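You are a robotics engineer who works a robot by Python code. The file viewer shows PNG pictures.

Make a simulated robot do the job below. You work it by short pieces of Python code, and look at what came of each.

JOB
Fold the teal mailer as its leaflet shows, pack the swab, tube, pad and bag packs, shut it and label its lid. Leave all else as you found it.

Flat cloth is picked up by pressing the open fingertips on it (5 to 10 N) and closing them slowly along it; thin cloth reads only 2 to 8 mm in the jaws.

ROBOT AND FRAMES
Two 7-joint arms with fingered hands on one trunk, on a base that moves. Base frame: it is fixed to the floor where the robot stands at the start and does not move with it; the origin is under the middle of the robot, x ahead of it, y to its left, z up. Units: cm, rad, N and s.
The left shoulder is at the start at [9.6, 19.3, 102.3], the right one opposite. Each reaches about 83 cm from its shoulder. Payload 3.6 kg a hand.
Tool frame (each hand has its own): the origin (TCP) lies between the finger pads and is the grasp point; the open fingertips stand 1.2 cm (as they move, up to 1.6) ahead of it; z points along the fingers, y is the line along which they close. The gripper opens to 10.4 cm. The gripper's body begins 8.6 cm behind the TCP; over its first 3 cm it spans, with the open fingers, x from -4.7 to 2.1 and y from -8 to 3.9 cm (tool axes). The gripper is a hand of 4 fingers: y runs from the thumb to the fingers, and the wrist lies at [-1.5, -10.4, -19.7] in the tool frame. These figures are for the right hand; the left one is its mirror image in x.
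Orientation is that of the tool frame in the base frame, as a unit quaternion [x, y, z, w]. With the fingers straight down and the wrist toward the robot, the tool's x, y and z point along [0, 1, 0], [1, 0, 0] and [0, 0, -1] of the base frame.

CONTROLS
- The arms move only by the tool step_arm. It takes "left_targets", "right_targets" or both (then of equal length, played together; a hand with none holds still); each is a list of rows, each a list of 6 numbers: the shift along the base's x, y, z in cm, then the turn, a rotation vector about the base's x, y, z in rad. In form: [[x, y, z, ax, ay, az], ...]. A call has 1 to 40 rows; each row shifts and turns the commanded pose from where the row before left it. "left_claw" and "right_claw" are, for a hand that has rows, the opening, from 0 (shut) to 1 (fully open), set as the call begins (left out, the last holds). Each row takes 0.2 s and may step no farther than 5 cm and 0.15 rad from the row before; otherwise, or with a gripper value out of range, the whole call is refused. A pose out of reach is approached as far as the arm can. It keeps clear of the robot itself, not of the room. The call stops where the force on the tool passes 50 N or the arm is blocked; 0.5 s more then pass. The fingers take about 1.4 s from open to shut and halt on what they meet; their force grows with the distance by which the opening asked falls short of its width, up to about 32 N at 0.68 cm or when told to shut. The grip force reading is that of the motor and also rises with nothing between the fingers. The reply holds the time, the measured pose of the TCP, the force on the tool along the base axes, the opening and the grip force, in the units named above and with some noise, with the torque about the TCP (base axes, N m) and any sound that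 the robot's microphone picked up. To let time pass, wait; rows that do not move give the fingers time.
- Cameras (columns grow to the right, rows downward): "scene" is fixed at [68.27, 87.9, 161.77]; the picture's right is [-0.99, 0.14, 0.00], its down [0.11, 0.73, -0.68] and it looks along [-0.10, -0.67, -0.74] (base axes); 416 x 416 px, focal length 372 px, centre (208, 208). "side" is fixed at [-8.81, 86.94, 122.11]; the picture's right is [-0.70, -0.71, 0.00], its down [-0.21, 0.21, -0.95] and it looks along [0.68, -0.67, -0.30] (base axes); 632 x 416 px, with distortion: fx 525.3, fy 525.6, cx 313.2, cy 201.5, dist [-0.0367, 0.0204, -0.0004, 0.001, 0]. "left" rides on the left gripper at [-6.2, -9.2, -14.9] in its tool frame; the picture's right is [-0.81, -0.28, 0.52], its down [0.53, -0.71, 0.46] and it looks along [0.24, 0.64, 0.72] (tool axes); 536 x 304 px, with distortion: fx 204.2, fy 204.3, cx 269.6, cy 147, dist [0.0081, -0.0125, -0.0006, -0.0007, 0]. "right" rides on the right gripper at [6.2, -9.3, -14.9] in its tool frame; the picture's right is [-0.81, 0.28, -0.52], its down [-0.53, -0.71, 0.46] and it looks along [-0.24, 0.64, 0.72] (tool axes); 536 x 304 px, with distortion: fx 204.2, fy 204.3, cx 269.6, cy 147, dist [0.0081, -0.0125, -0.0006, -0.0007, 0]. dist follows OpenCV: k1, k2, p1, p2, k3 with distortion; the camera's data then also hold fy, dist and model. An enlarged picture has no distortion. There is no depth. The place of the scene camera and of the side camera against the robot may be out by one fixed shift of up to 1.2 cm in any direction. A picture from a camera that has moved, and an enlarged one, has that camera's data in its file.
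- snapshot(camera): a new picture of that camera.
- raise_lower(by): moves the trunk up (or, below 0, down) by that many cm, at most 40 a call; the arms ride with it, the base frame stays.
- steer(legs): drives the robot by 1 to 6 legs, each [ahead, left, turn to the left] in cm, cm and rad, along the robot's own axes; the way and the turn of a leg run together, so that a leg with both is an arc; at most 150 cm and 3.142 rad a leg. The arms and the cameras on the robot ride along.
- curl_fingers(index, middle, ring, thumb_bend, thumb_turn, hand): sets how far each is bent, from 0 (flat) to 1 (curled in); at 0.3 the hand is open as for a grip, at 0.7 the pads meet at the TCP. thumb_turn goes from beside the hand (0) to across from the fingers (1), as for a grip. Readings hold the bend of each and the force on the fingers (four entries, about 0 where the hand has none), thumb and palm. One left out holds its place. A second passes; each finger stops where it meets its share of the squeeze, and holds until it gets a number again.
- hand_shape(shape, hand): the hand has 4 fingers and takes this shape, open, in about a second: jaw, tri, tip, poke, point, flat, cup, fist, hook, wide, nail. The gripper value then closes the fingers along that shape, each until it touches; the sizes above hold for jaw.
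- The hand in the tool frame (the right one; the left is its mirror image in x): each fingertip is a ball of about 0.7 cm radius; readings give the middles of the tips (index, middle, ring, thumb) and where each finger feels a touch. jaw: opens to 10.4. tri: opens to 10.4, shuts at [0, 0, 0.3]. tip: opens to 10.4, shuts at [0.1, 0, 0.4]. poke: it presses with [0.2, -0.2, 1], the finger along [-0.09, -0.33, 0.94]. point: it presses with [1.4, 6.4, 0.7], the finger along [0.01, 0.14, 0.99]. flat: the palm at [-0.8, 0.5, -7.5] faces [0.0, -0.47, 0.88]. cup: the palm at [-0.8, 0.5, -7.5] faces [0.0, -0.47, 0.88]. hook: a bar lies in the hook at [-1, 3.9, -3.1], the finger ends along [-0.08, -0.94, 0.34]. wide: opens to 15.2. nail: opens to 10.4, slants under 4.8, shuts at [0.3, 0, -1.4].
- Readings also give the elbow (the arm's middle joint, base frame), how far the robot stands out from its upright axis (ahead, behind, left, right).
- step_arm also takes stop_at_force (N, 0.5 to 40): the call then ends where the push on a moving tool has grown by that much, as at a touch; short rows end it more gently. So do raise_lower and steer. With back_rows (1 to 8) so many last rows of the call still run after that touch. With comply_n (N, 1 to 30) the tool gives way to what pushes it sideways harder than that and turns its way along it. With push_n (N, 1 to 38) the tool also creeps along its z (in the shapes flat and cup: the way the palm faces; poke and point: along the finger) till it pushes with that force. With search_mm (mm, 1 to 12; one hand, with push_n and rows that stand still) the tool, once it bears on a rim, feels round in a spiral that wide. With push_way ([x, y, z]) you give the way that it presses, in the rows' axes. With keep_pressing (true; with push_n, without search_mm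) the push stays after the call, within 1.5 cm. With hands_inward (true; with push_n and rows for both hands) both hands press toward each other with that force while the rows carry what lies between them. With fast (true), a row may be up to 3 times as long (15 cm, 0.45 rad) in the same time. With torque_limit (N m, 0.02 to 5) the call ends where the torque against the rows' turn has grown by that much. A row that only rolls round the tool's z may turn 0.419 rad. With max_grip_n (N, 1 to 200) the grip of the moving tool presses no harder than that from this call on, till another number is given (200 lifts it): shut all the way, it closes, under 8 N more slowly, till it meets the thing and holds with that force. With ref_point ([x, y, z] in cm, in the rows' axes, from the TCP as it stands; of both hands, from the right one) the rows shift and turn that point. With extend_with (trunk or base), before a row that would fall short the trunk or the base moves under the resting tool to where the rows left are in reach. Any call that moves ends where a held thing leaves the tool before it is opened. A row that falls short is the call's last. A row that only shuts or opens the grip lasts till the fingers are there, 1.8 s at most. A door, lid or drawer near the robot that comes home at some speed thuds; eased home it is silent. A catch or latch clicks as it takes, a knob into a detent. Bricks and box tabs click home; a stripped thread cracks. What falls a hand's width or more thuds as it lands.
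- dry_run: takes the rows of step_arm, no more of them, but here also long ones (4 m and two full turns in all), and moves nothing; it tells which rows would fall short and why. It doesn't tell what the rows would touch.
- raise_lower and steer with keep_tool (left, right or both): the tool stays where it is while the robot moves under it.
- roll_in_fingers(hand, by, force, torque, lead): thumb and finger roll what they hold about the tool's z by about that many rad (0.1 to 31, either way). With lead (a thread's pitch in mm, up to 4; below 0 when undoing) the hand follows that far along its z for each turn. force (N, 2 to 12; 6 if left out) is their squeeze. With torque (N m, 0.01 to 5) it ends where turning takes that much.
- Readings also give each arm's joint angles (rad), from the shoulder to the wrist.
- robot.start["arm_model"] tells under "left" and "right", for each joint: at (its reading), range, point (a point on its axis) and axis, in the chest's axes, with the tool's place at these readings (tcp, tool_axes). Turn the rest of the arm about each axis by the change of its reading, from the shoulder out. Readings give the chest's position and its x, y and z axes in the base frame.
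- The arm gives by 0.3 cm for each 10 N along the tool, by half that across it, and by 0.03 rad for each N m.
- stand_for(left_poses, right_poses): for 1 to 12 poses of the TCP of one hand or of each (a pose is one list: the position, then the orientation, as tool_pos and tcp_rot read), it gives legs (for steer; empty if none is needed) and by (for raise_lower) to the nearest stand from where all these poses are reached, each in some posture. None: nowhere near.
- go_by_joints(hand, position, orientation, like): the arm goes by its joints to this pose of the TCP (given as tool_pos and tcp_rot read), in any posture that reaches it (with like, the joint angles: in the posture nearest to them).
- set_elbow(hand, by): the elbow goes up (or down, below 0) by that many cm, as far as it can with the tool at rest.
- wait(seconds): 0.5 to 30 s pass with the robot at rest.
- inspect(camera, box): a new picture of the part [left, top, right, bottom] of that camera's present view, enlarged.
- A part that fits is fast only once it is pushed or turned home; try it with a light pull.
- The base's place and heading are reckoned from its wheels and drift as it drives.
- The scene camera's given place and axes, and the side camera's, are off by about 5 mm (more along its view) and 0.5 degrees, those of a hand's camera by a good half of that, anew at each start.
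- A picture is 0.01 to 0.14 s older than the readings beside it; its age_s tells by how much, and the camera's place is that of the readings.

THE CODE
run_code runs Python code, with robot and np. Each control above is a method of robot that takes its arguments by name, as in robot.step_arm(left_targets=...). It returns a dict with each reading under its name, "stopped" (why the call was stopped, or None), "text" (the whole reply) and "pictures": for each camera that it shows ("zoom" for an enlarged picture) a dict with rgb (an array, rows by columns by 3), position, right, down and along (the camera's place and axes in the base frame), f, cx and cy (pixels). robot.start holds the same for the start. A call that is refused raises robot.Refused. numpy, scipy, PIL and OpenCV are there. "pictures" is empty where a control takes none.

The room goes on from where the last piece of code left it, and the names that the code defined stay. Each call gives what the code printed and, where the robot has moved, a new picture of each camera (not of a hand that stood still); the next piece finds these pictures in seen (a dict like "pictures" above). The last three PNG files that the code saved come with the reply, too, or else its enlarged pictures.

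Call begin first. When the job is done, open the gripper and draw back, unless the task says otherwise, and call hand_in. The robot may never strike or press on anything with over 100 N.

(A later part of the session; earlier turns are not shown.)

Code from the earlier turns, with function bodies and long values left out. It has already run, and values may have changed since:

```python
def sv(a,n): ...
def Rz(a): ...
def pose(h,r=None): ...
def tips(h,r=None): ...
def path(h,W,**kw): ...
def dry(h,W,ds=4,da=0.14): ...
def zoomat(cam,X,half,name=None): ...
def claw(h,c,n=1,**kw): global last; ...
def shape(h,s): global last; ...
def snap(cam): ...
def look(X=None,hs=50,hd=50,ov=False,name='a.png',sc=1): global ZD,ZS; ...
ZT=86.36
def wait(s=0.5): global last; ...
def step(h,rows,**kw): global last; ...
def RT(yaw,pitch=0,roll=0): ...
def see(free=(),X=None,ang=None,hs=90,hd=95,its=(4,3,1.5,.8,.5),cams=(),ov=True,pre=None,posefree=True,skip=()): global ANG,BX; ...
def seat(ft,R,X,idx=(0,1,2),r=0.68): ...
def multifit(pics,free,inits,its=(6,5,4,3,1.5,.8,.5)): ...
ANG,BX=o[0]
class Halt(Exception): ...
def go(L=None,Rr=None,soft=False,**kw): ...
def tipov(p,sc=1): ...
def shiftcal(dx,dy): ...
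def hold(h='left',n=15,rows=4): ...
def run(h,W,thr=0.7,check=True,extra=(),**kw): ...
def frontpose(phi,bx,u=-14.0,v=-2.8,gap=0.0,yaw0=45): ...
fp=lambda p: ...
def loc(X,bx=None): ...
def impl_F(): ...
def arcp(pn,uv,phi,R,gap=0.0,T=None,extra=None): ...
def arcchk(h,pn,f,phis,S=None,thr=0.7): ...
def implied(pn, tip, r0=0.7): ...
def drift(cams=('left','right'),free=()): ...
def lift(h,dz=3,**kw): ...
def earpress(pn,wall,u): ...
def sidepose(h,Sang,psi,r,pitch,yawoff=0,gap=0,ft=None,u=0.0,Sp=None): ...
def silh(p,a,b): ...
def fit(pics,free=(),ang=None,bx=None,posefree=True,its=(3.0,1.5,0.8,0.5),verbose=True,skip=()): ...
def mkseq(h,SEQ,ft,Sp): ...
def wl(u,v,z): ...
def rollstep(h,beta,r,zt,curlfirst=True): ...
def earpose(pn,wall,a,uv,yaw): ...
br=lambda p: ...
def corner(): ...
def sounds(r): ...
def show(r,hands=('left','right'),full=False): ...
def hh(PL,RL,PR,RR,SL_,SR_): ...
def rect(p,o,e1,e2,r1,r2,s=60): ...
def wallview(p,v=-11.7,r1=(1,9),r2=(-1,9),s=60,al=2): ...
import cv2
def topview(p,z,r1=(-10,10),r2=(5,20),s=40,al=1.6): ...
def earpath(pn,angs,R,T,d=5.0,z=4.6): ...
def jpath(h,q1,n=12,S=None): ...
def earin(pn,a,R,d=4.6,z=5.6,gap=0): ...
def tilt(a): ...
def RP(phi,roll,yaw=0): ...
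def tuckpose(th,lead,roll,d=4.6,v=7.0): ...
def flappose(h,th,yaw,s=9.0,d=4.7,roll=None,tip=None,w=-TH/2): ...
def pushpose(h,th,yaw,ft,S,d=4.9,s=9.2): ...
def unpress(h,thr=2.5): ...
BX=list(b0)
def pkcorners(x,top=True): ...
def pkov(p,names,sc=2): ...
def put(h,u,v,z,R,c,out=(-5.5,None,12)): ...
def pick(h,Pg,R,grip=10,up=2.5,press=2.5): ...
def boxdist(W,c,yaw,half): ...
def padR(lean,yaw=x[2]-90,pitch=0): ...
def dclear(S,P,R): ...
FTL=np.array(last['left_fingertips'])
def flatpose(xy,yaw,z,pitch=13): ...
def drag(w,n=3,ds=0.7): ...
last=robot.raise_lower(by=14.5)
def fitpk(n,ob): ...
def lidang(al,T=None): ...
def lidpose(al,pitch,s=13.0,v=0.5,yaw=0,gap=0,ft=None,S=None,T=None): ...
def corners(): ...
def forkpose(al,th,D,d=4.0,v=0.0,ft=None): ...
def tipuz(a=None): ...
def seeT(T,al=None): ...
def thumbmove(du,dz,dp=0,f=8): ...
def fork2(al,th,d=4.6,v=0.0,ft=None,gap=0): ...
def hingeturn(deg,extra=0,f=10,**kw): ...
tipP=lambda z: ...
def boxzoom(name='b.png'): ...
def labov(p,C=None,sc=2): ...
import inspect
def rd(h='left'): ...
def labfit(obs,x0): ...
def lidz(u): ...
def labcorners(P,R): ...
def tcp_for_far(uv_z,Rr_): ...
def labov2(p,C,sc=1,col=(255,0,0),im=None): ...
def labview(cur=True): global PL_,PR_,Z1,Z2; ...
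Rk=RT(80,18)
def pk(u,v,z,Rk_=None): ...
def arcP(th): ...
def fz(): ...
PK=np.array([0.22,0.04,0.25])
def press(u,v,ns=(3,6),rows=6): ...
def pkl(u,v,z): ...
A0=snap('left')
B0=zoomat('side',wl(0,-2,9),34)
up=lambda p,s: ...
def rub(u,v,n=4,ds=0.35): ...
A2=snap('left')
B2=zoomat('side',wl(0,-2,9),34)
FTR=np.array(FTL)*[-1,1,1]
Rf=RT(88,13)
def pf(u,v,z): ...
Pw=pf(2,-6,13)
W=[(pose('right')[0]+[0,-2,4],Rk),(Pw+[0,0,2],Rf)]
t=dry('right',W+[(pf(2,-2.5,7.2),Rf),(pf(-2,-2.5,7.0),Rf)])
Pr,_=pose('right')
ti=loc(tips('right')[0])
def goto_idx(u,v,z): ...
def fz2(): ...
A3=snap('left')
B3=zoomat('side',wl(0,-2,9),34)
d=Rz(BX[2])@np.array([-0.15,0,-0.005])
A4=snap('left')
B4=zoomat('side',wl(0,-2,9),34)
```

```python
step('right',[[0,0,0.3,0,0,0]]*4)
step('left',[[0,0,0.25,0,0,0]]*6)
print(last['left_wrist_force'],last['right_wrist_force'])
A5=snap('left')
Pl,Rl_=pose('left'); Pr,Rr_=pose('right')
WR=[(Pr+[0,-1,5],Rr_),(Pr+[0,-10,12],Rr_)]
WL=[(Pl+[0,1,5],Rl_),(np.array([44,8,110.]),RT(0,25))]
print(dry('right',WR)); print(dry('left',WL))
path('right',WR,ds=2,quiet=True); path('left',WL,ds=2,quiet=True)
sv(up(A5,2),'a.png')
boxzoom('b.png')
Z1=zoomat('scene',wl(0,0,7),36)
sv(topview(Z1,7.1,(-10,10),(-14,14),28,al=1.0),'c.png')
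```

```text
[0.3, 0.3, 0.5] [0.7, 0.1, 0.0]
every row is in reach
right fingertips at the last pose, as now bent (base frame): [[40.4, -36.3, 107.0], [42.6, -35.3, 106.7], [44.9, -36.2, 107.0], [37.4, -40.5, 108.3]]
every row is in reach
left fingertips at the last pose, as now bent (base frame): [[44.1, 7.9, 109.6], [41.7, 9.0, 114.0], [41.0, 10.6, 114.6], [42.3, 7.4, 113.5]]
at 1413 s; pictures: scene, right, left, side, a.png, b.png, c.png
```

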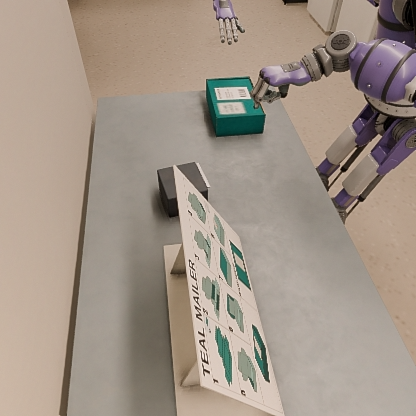

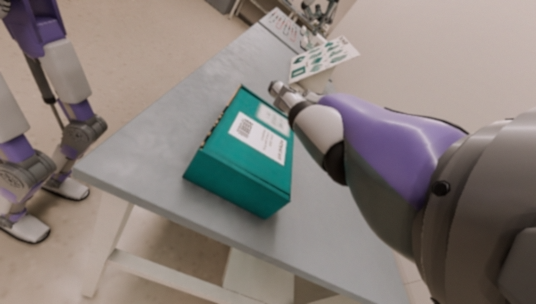

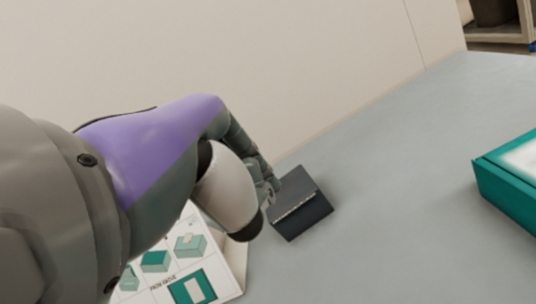

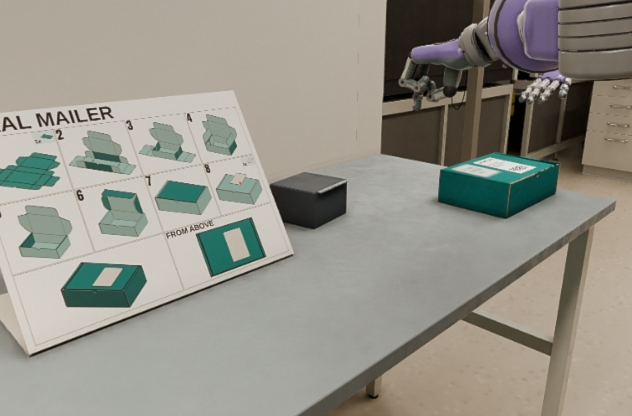

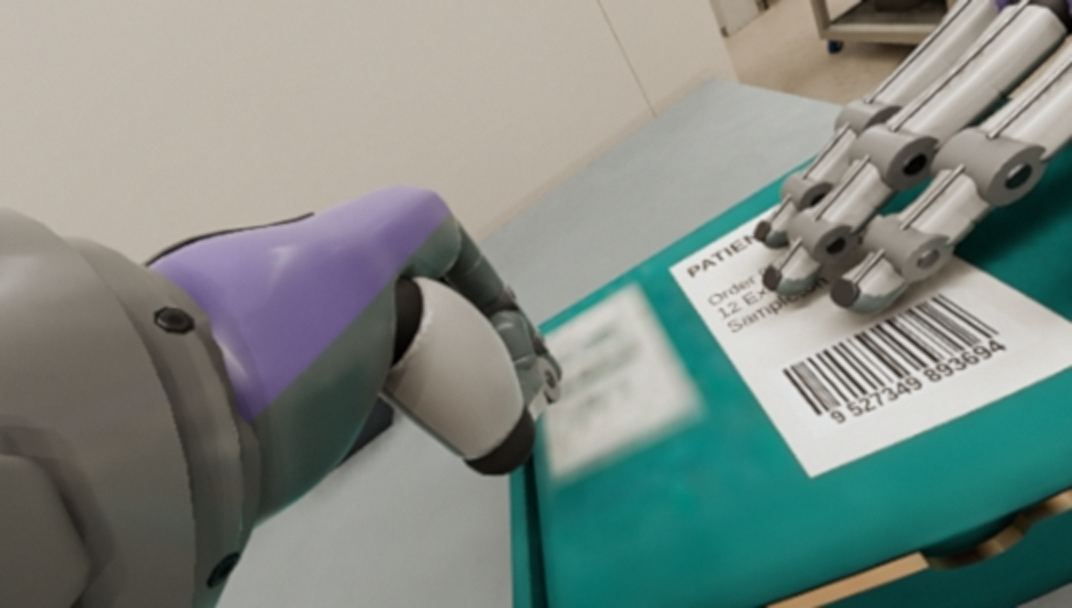

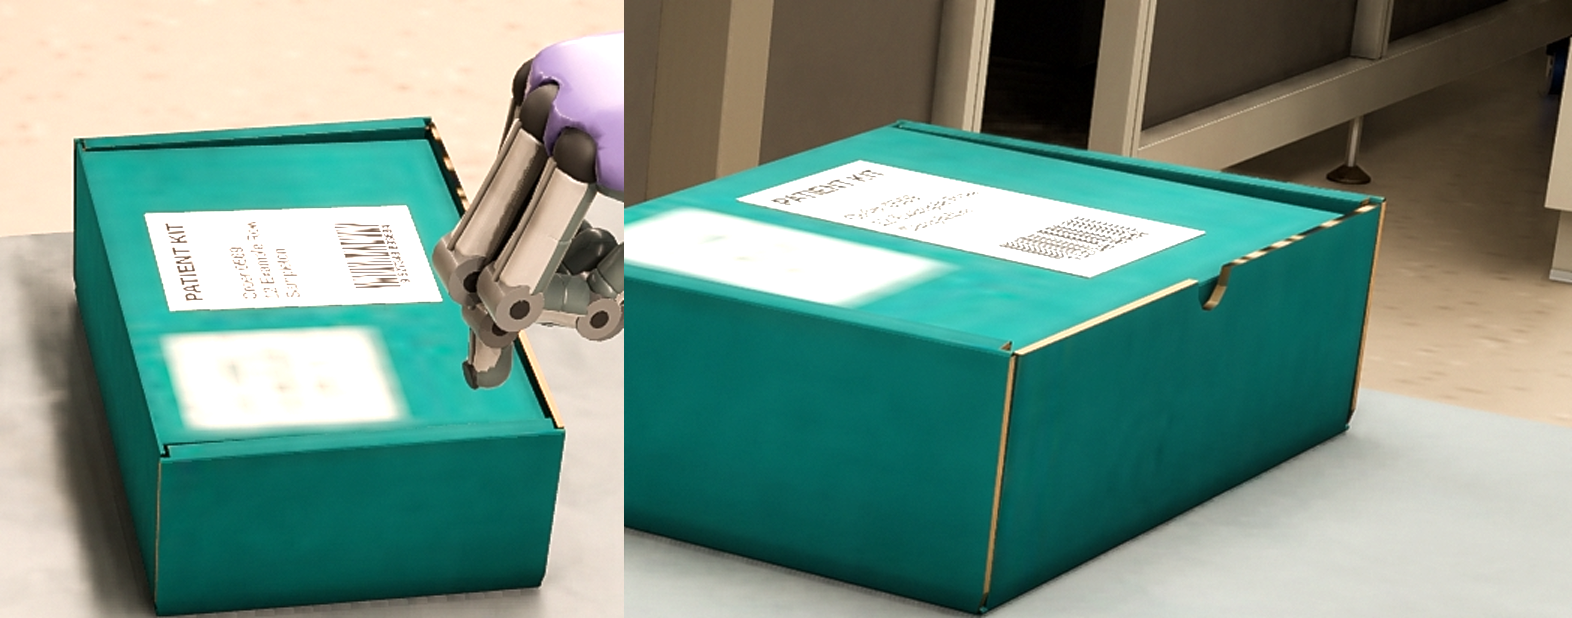

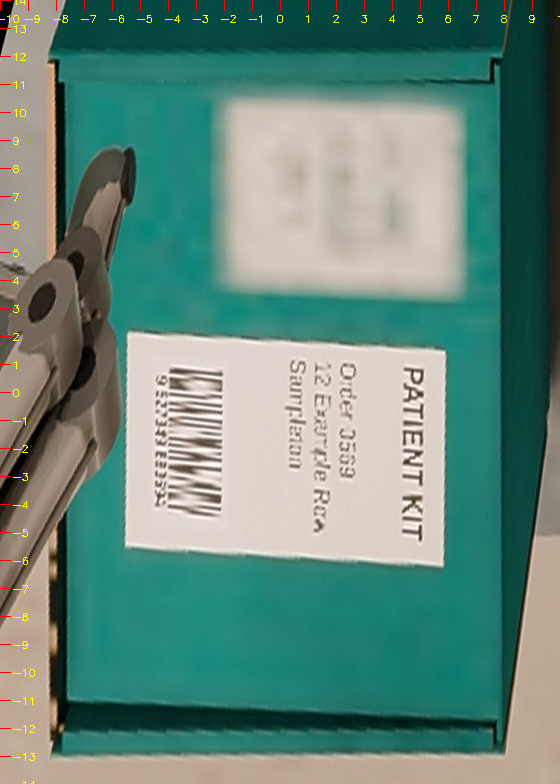

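```python
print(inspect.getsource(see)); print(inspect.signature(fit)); print(ANG,BX)
look([BX[0],BX[1],ZT+4],hs=42,hd=42)
try:
    out=fit([ZS,ZD],free=('B','lid'),skip=('T','Dl','Dr','eFl','eFr','eBl','eBr','Il','Ir')); print(out)
except Exception as e: print('err',e)
a=zoomat('scene',wl(8,11,4),16); b=zoomat('side',wl(8,11,4),18); c=zoomat('side',wl(-8,0,6),22)
sv(cv2.convertScaleAbs(np.hstack([a['rgb'][:410],b['rgb'][:410]]),alpha=1.6),'b.png'); sv(cv2.convertScaleAbs(c['rgb'],alpha=1.5),'c.png')
```

```text
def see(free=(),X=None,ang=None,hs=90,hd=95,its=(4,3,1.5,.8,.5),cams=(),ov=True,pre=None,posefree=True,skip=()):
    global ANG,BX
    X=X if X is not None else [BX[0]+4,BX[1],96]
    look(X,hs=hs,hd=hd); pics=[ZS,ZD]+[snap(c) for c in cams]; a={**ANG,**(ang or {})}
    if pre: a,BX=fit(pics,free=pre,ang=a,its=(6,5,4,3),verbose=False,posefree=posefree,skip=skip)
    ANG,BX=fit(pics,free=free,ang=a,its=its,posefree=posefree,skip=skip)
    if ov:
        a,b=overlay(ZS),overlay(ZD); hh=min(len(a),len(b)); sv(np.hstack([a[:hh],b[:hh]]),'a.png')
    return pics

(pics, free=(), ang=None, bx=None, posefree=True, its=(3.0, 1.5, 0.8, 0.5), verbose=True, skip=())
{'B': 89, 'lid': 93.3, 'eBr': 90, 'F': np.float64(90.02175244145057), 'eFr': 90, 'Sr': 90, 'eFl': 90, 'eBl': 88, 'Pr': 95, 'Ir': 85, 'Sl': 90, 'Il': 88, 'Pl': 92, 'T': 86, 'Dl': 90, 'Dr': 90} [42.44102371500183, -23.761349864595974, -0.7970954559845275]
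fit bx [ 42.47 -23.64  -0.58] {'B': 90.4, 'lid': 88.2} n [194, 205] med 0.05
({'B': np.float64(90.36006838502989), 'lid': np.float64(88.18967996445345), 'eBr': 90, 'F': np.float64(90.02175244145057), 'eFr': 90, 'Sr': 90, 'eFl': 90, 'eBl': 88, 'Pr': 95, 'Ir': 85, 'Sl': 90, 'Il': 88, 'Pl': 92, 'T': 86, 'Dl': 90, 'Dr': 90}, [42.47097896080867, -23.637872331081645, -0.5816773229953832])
at 1413 s; pictures: a.png, b.png, c.png
```

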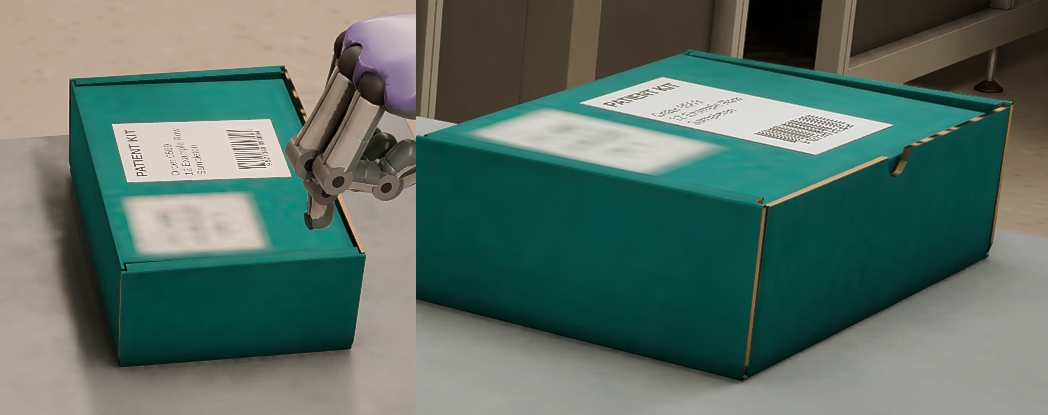

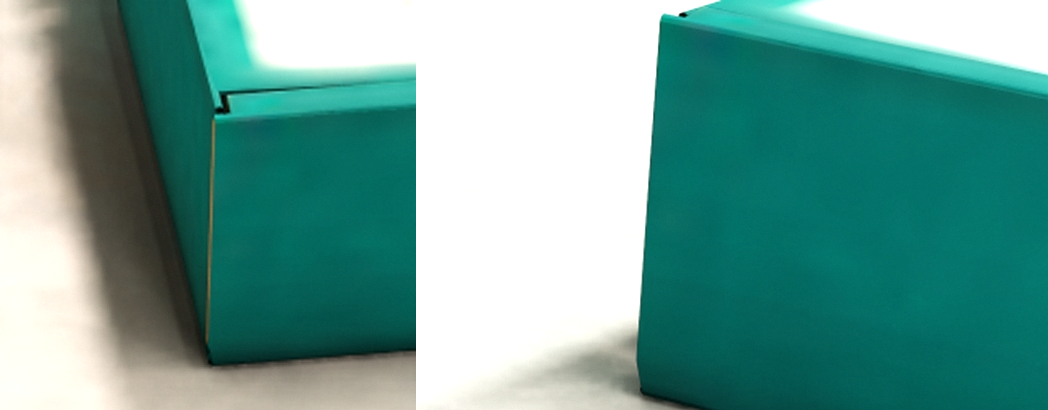

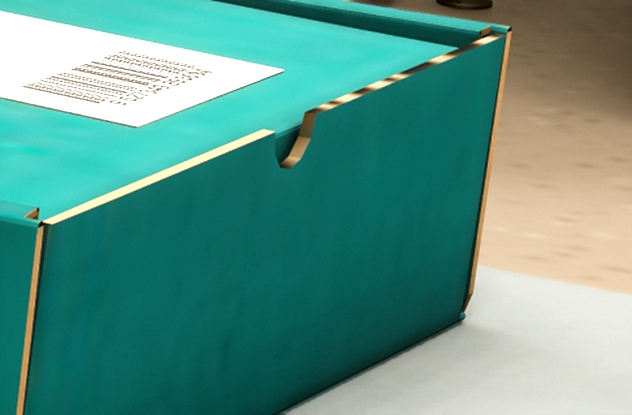

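```python
WL=[(np.array([40,18,112.]),RT(0,25))]
WR=[(np.array([38,-54,110.]),RT(70,20))]
tl,tr=dry('left',WL),dry('right',WR); print(tl); print(tr)
if 'every row' in tl: path('left',WL,ds=2,da=0.1,quiet=True)
if 'every row' in tr: path('right',WR,ds=2,da=0.1,quiet=True)
shape('left','jaw'); shape('right','jaw'); claw('left',1,3); claw('right',1,3)
wait(8)
print(last['left_tool_pos'],last['right_tool_pos'],last['left_width'],last['right_width'],last['left_wrist_force'],last['right_wrist_force'])
s0=robot.start['pictures']; s1=snap('scene'); d1=snap('side')
sv(np.hstack([up(s0['scene'],2),up(s1,2)]),'a.png')
sv(np.vstack([up(s0['side'],1.5),up(d1,1.5)]),'b.png')
boxzoom('c.png')
```

```text
every row is in reach
left fingertips at the last pose, as now bent (base frame): [[40.1, 17.7, 111.7], [37.6, 18.9, 116.1], [36.9, 20.5, 116.7], [38.0, 17.4, 115.6]]
every row is in reach
right fingertips at the last pose, as now bent (base frame): [[39.8, -45.8, 115.7], [42.2, -45.6, 115.4], [44.1, -47.2, 115.6], [35.6, -49.1, 116.4]]
[40.03, 18.03, 111.98] [38.09, -54.1, 110.06] 9.61 9.96 [-0.6, -0.5, -0.5] [0.1, -0.5, -0.6]
at 1432 s; pictures: scene, right, left, side, a.png, b.png, c.png
```

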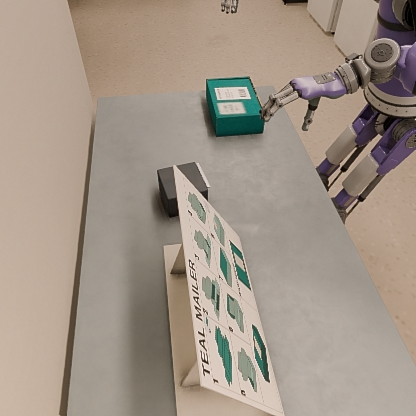

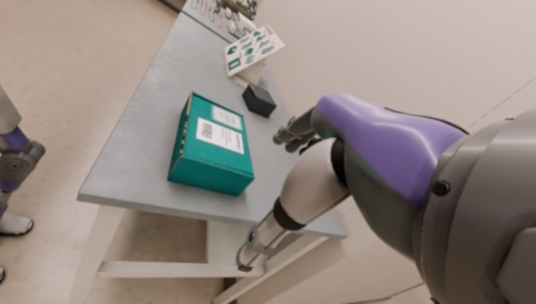

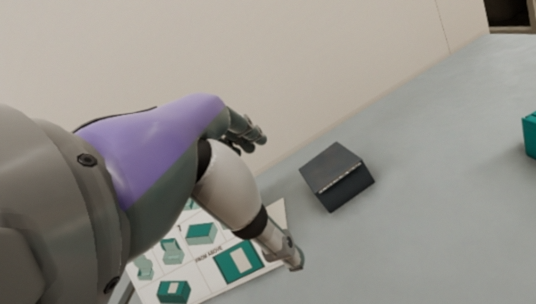

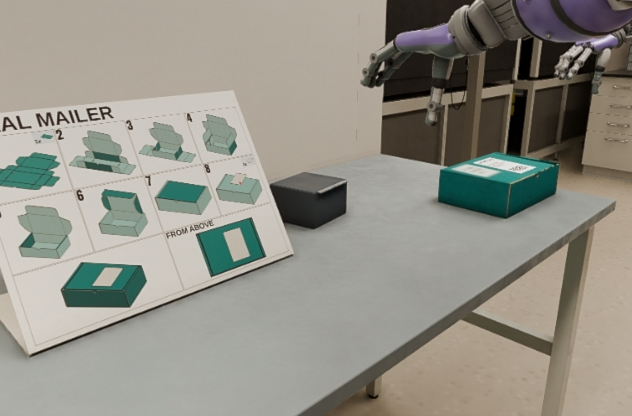

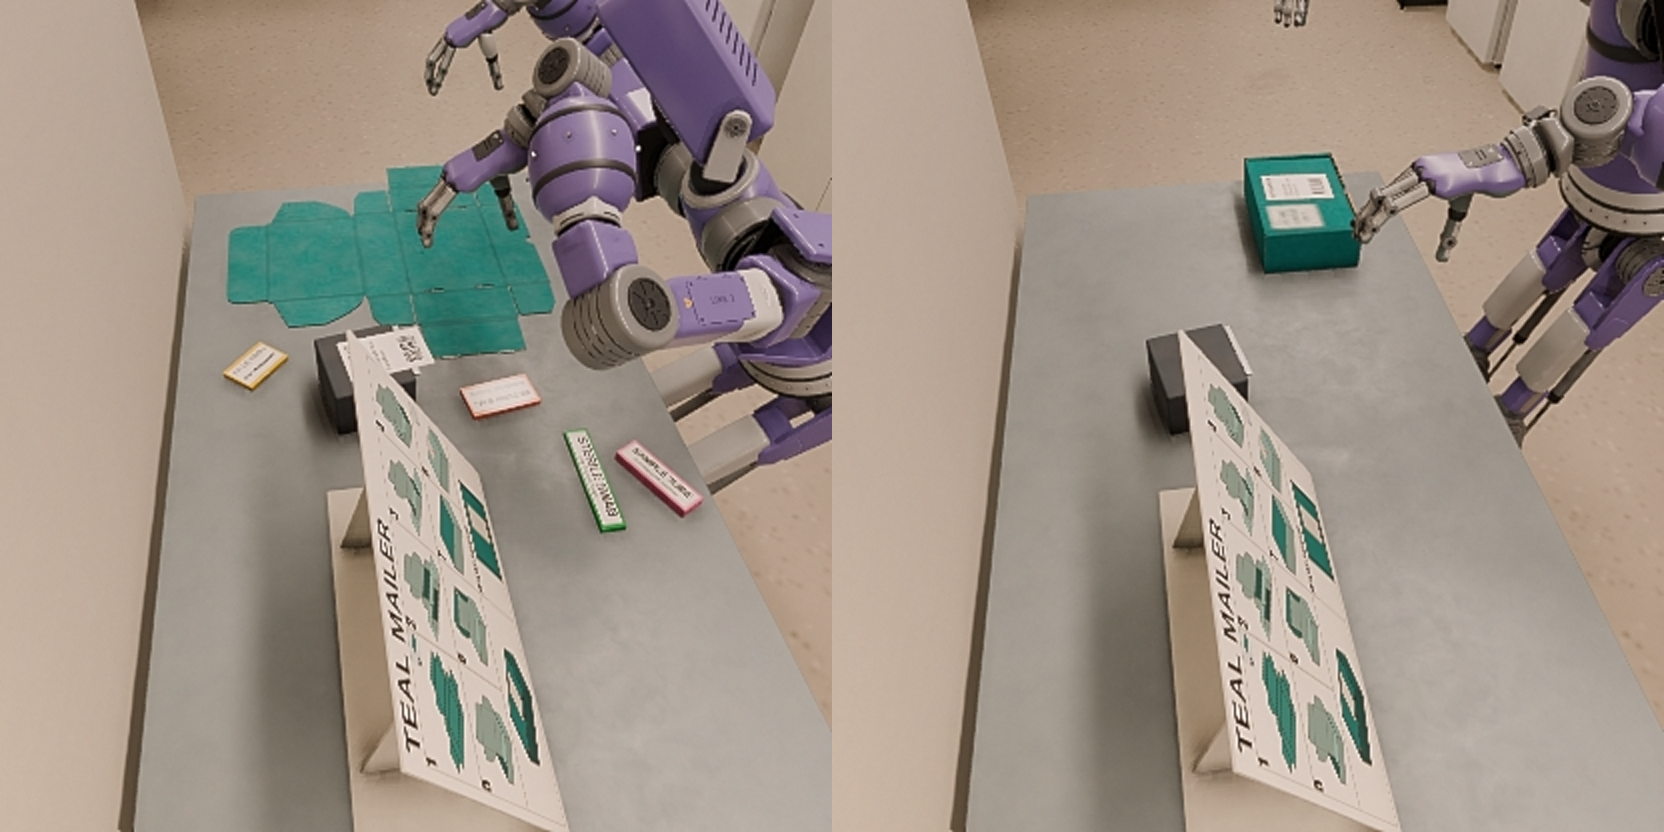

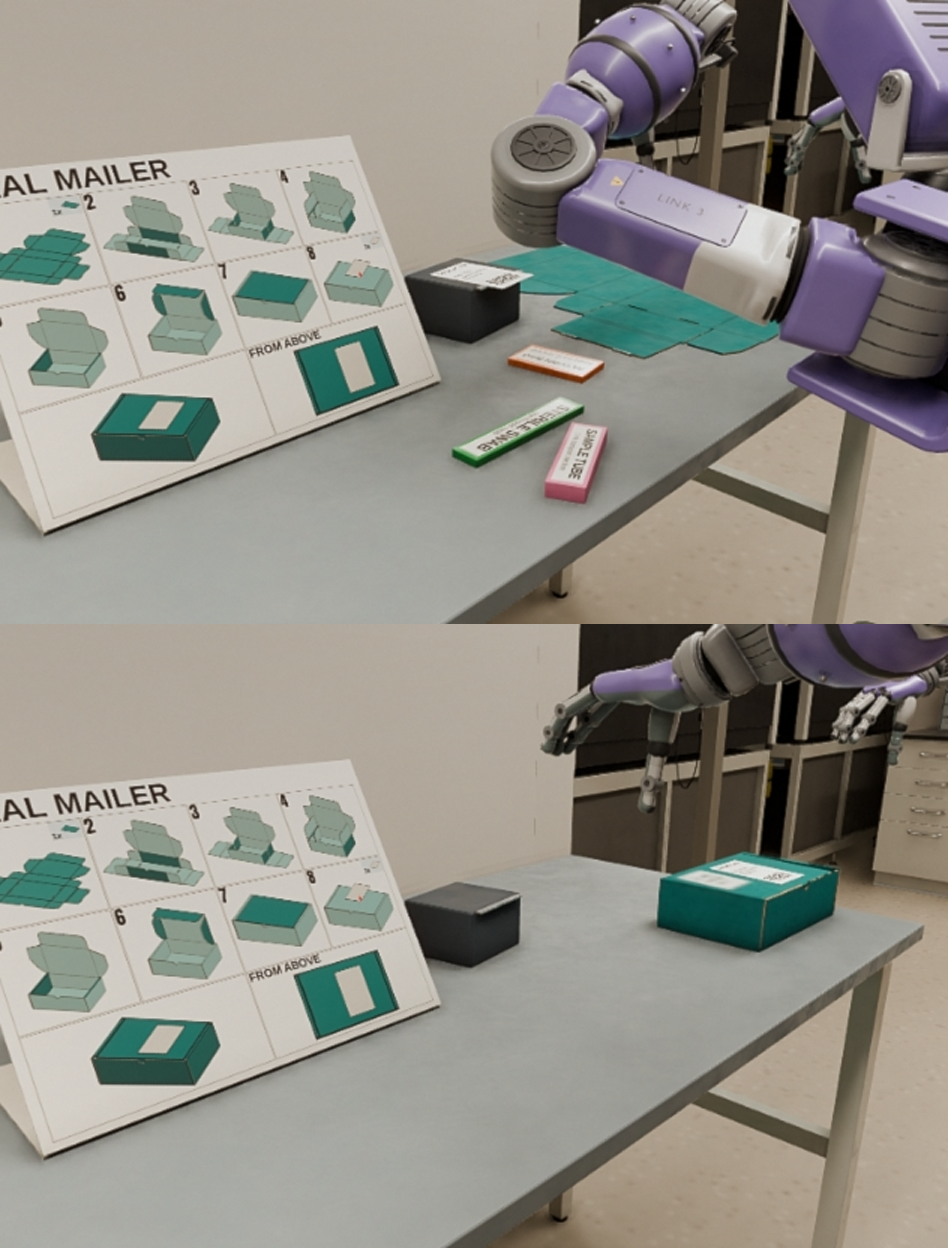

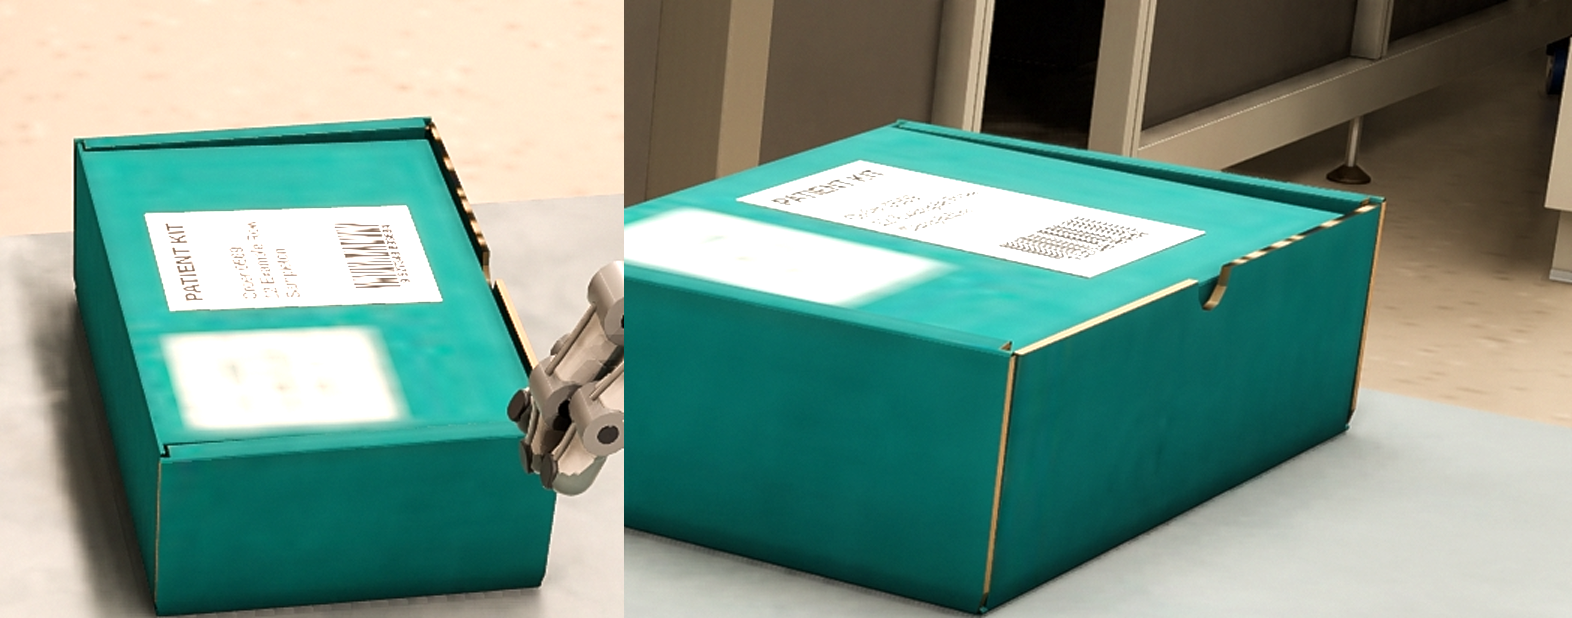

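Request:
hand_in()

```text
Handed in.
```

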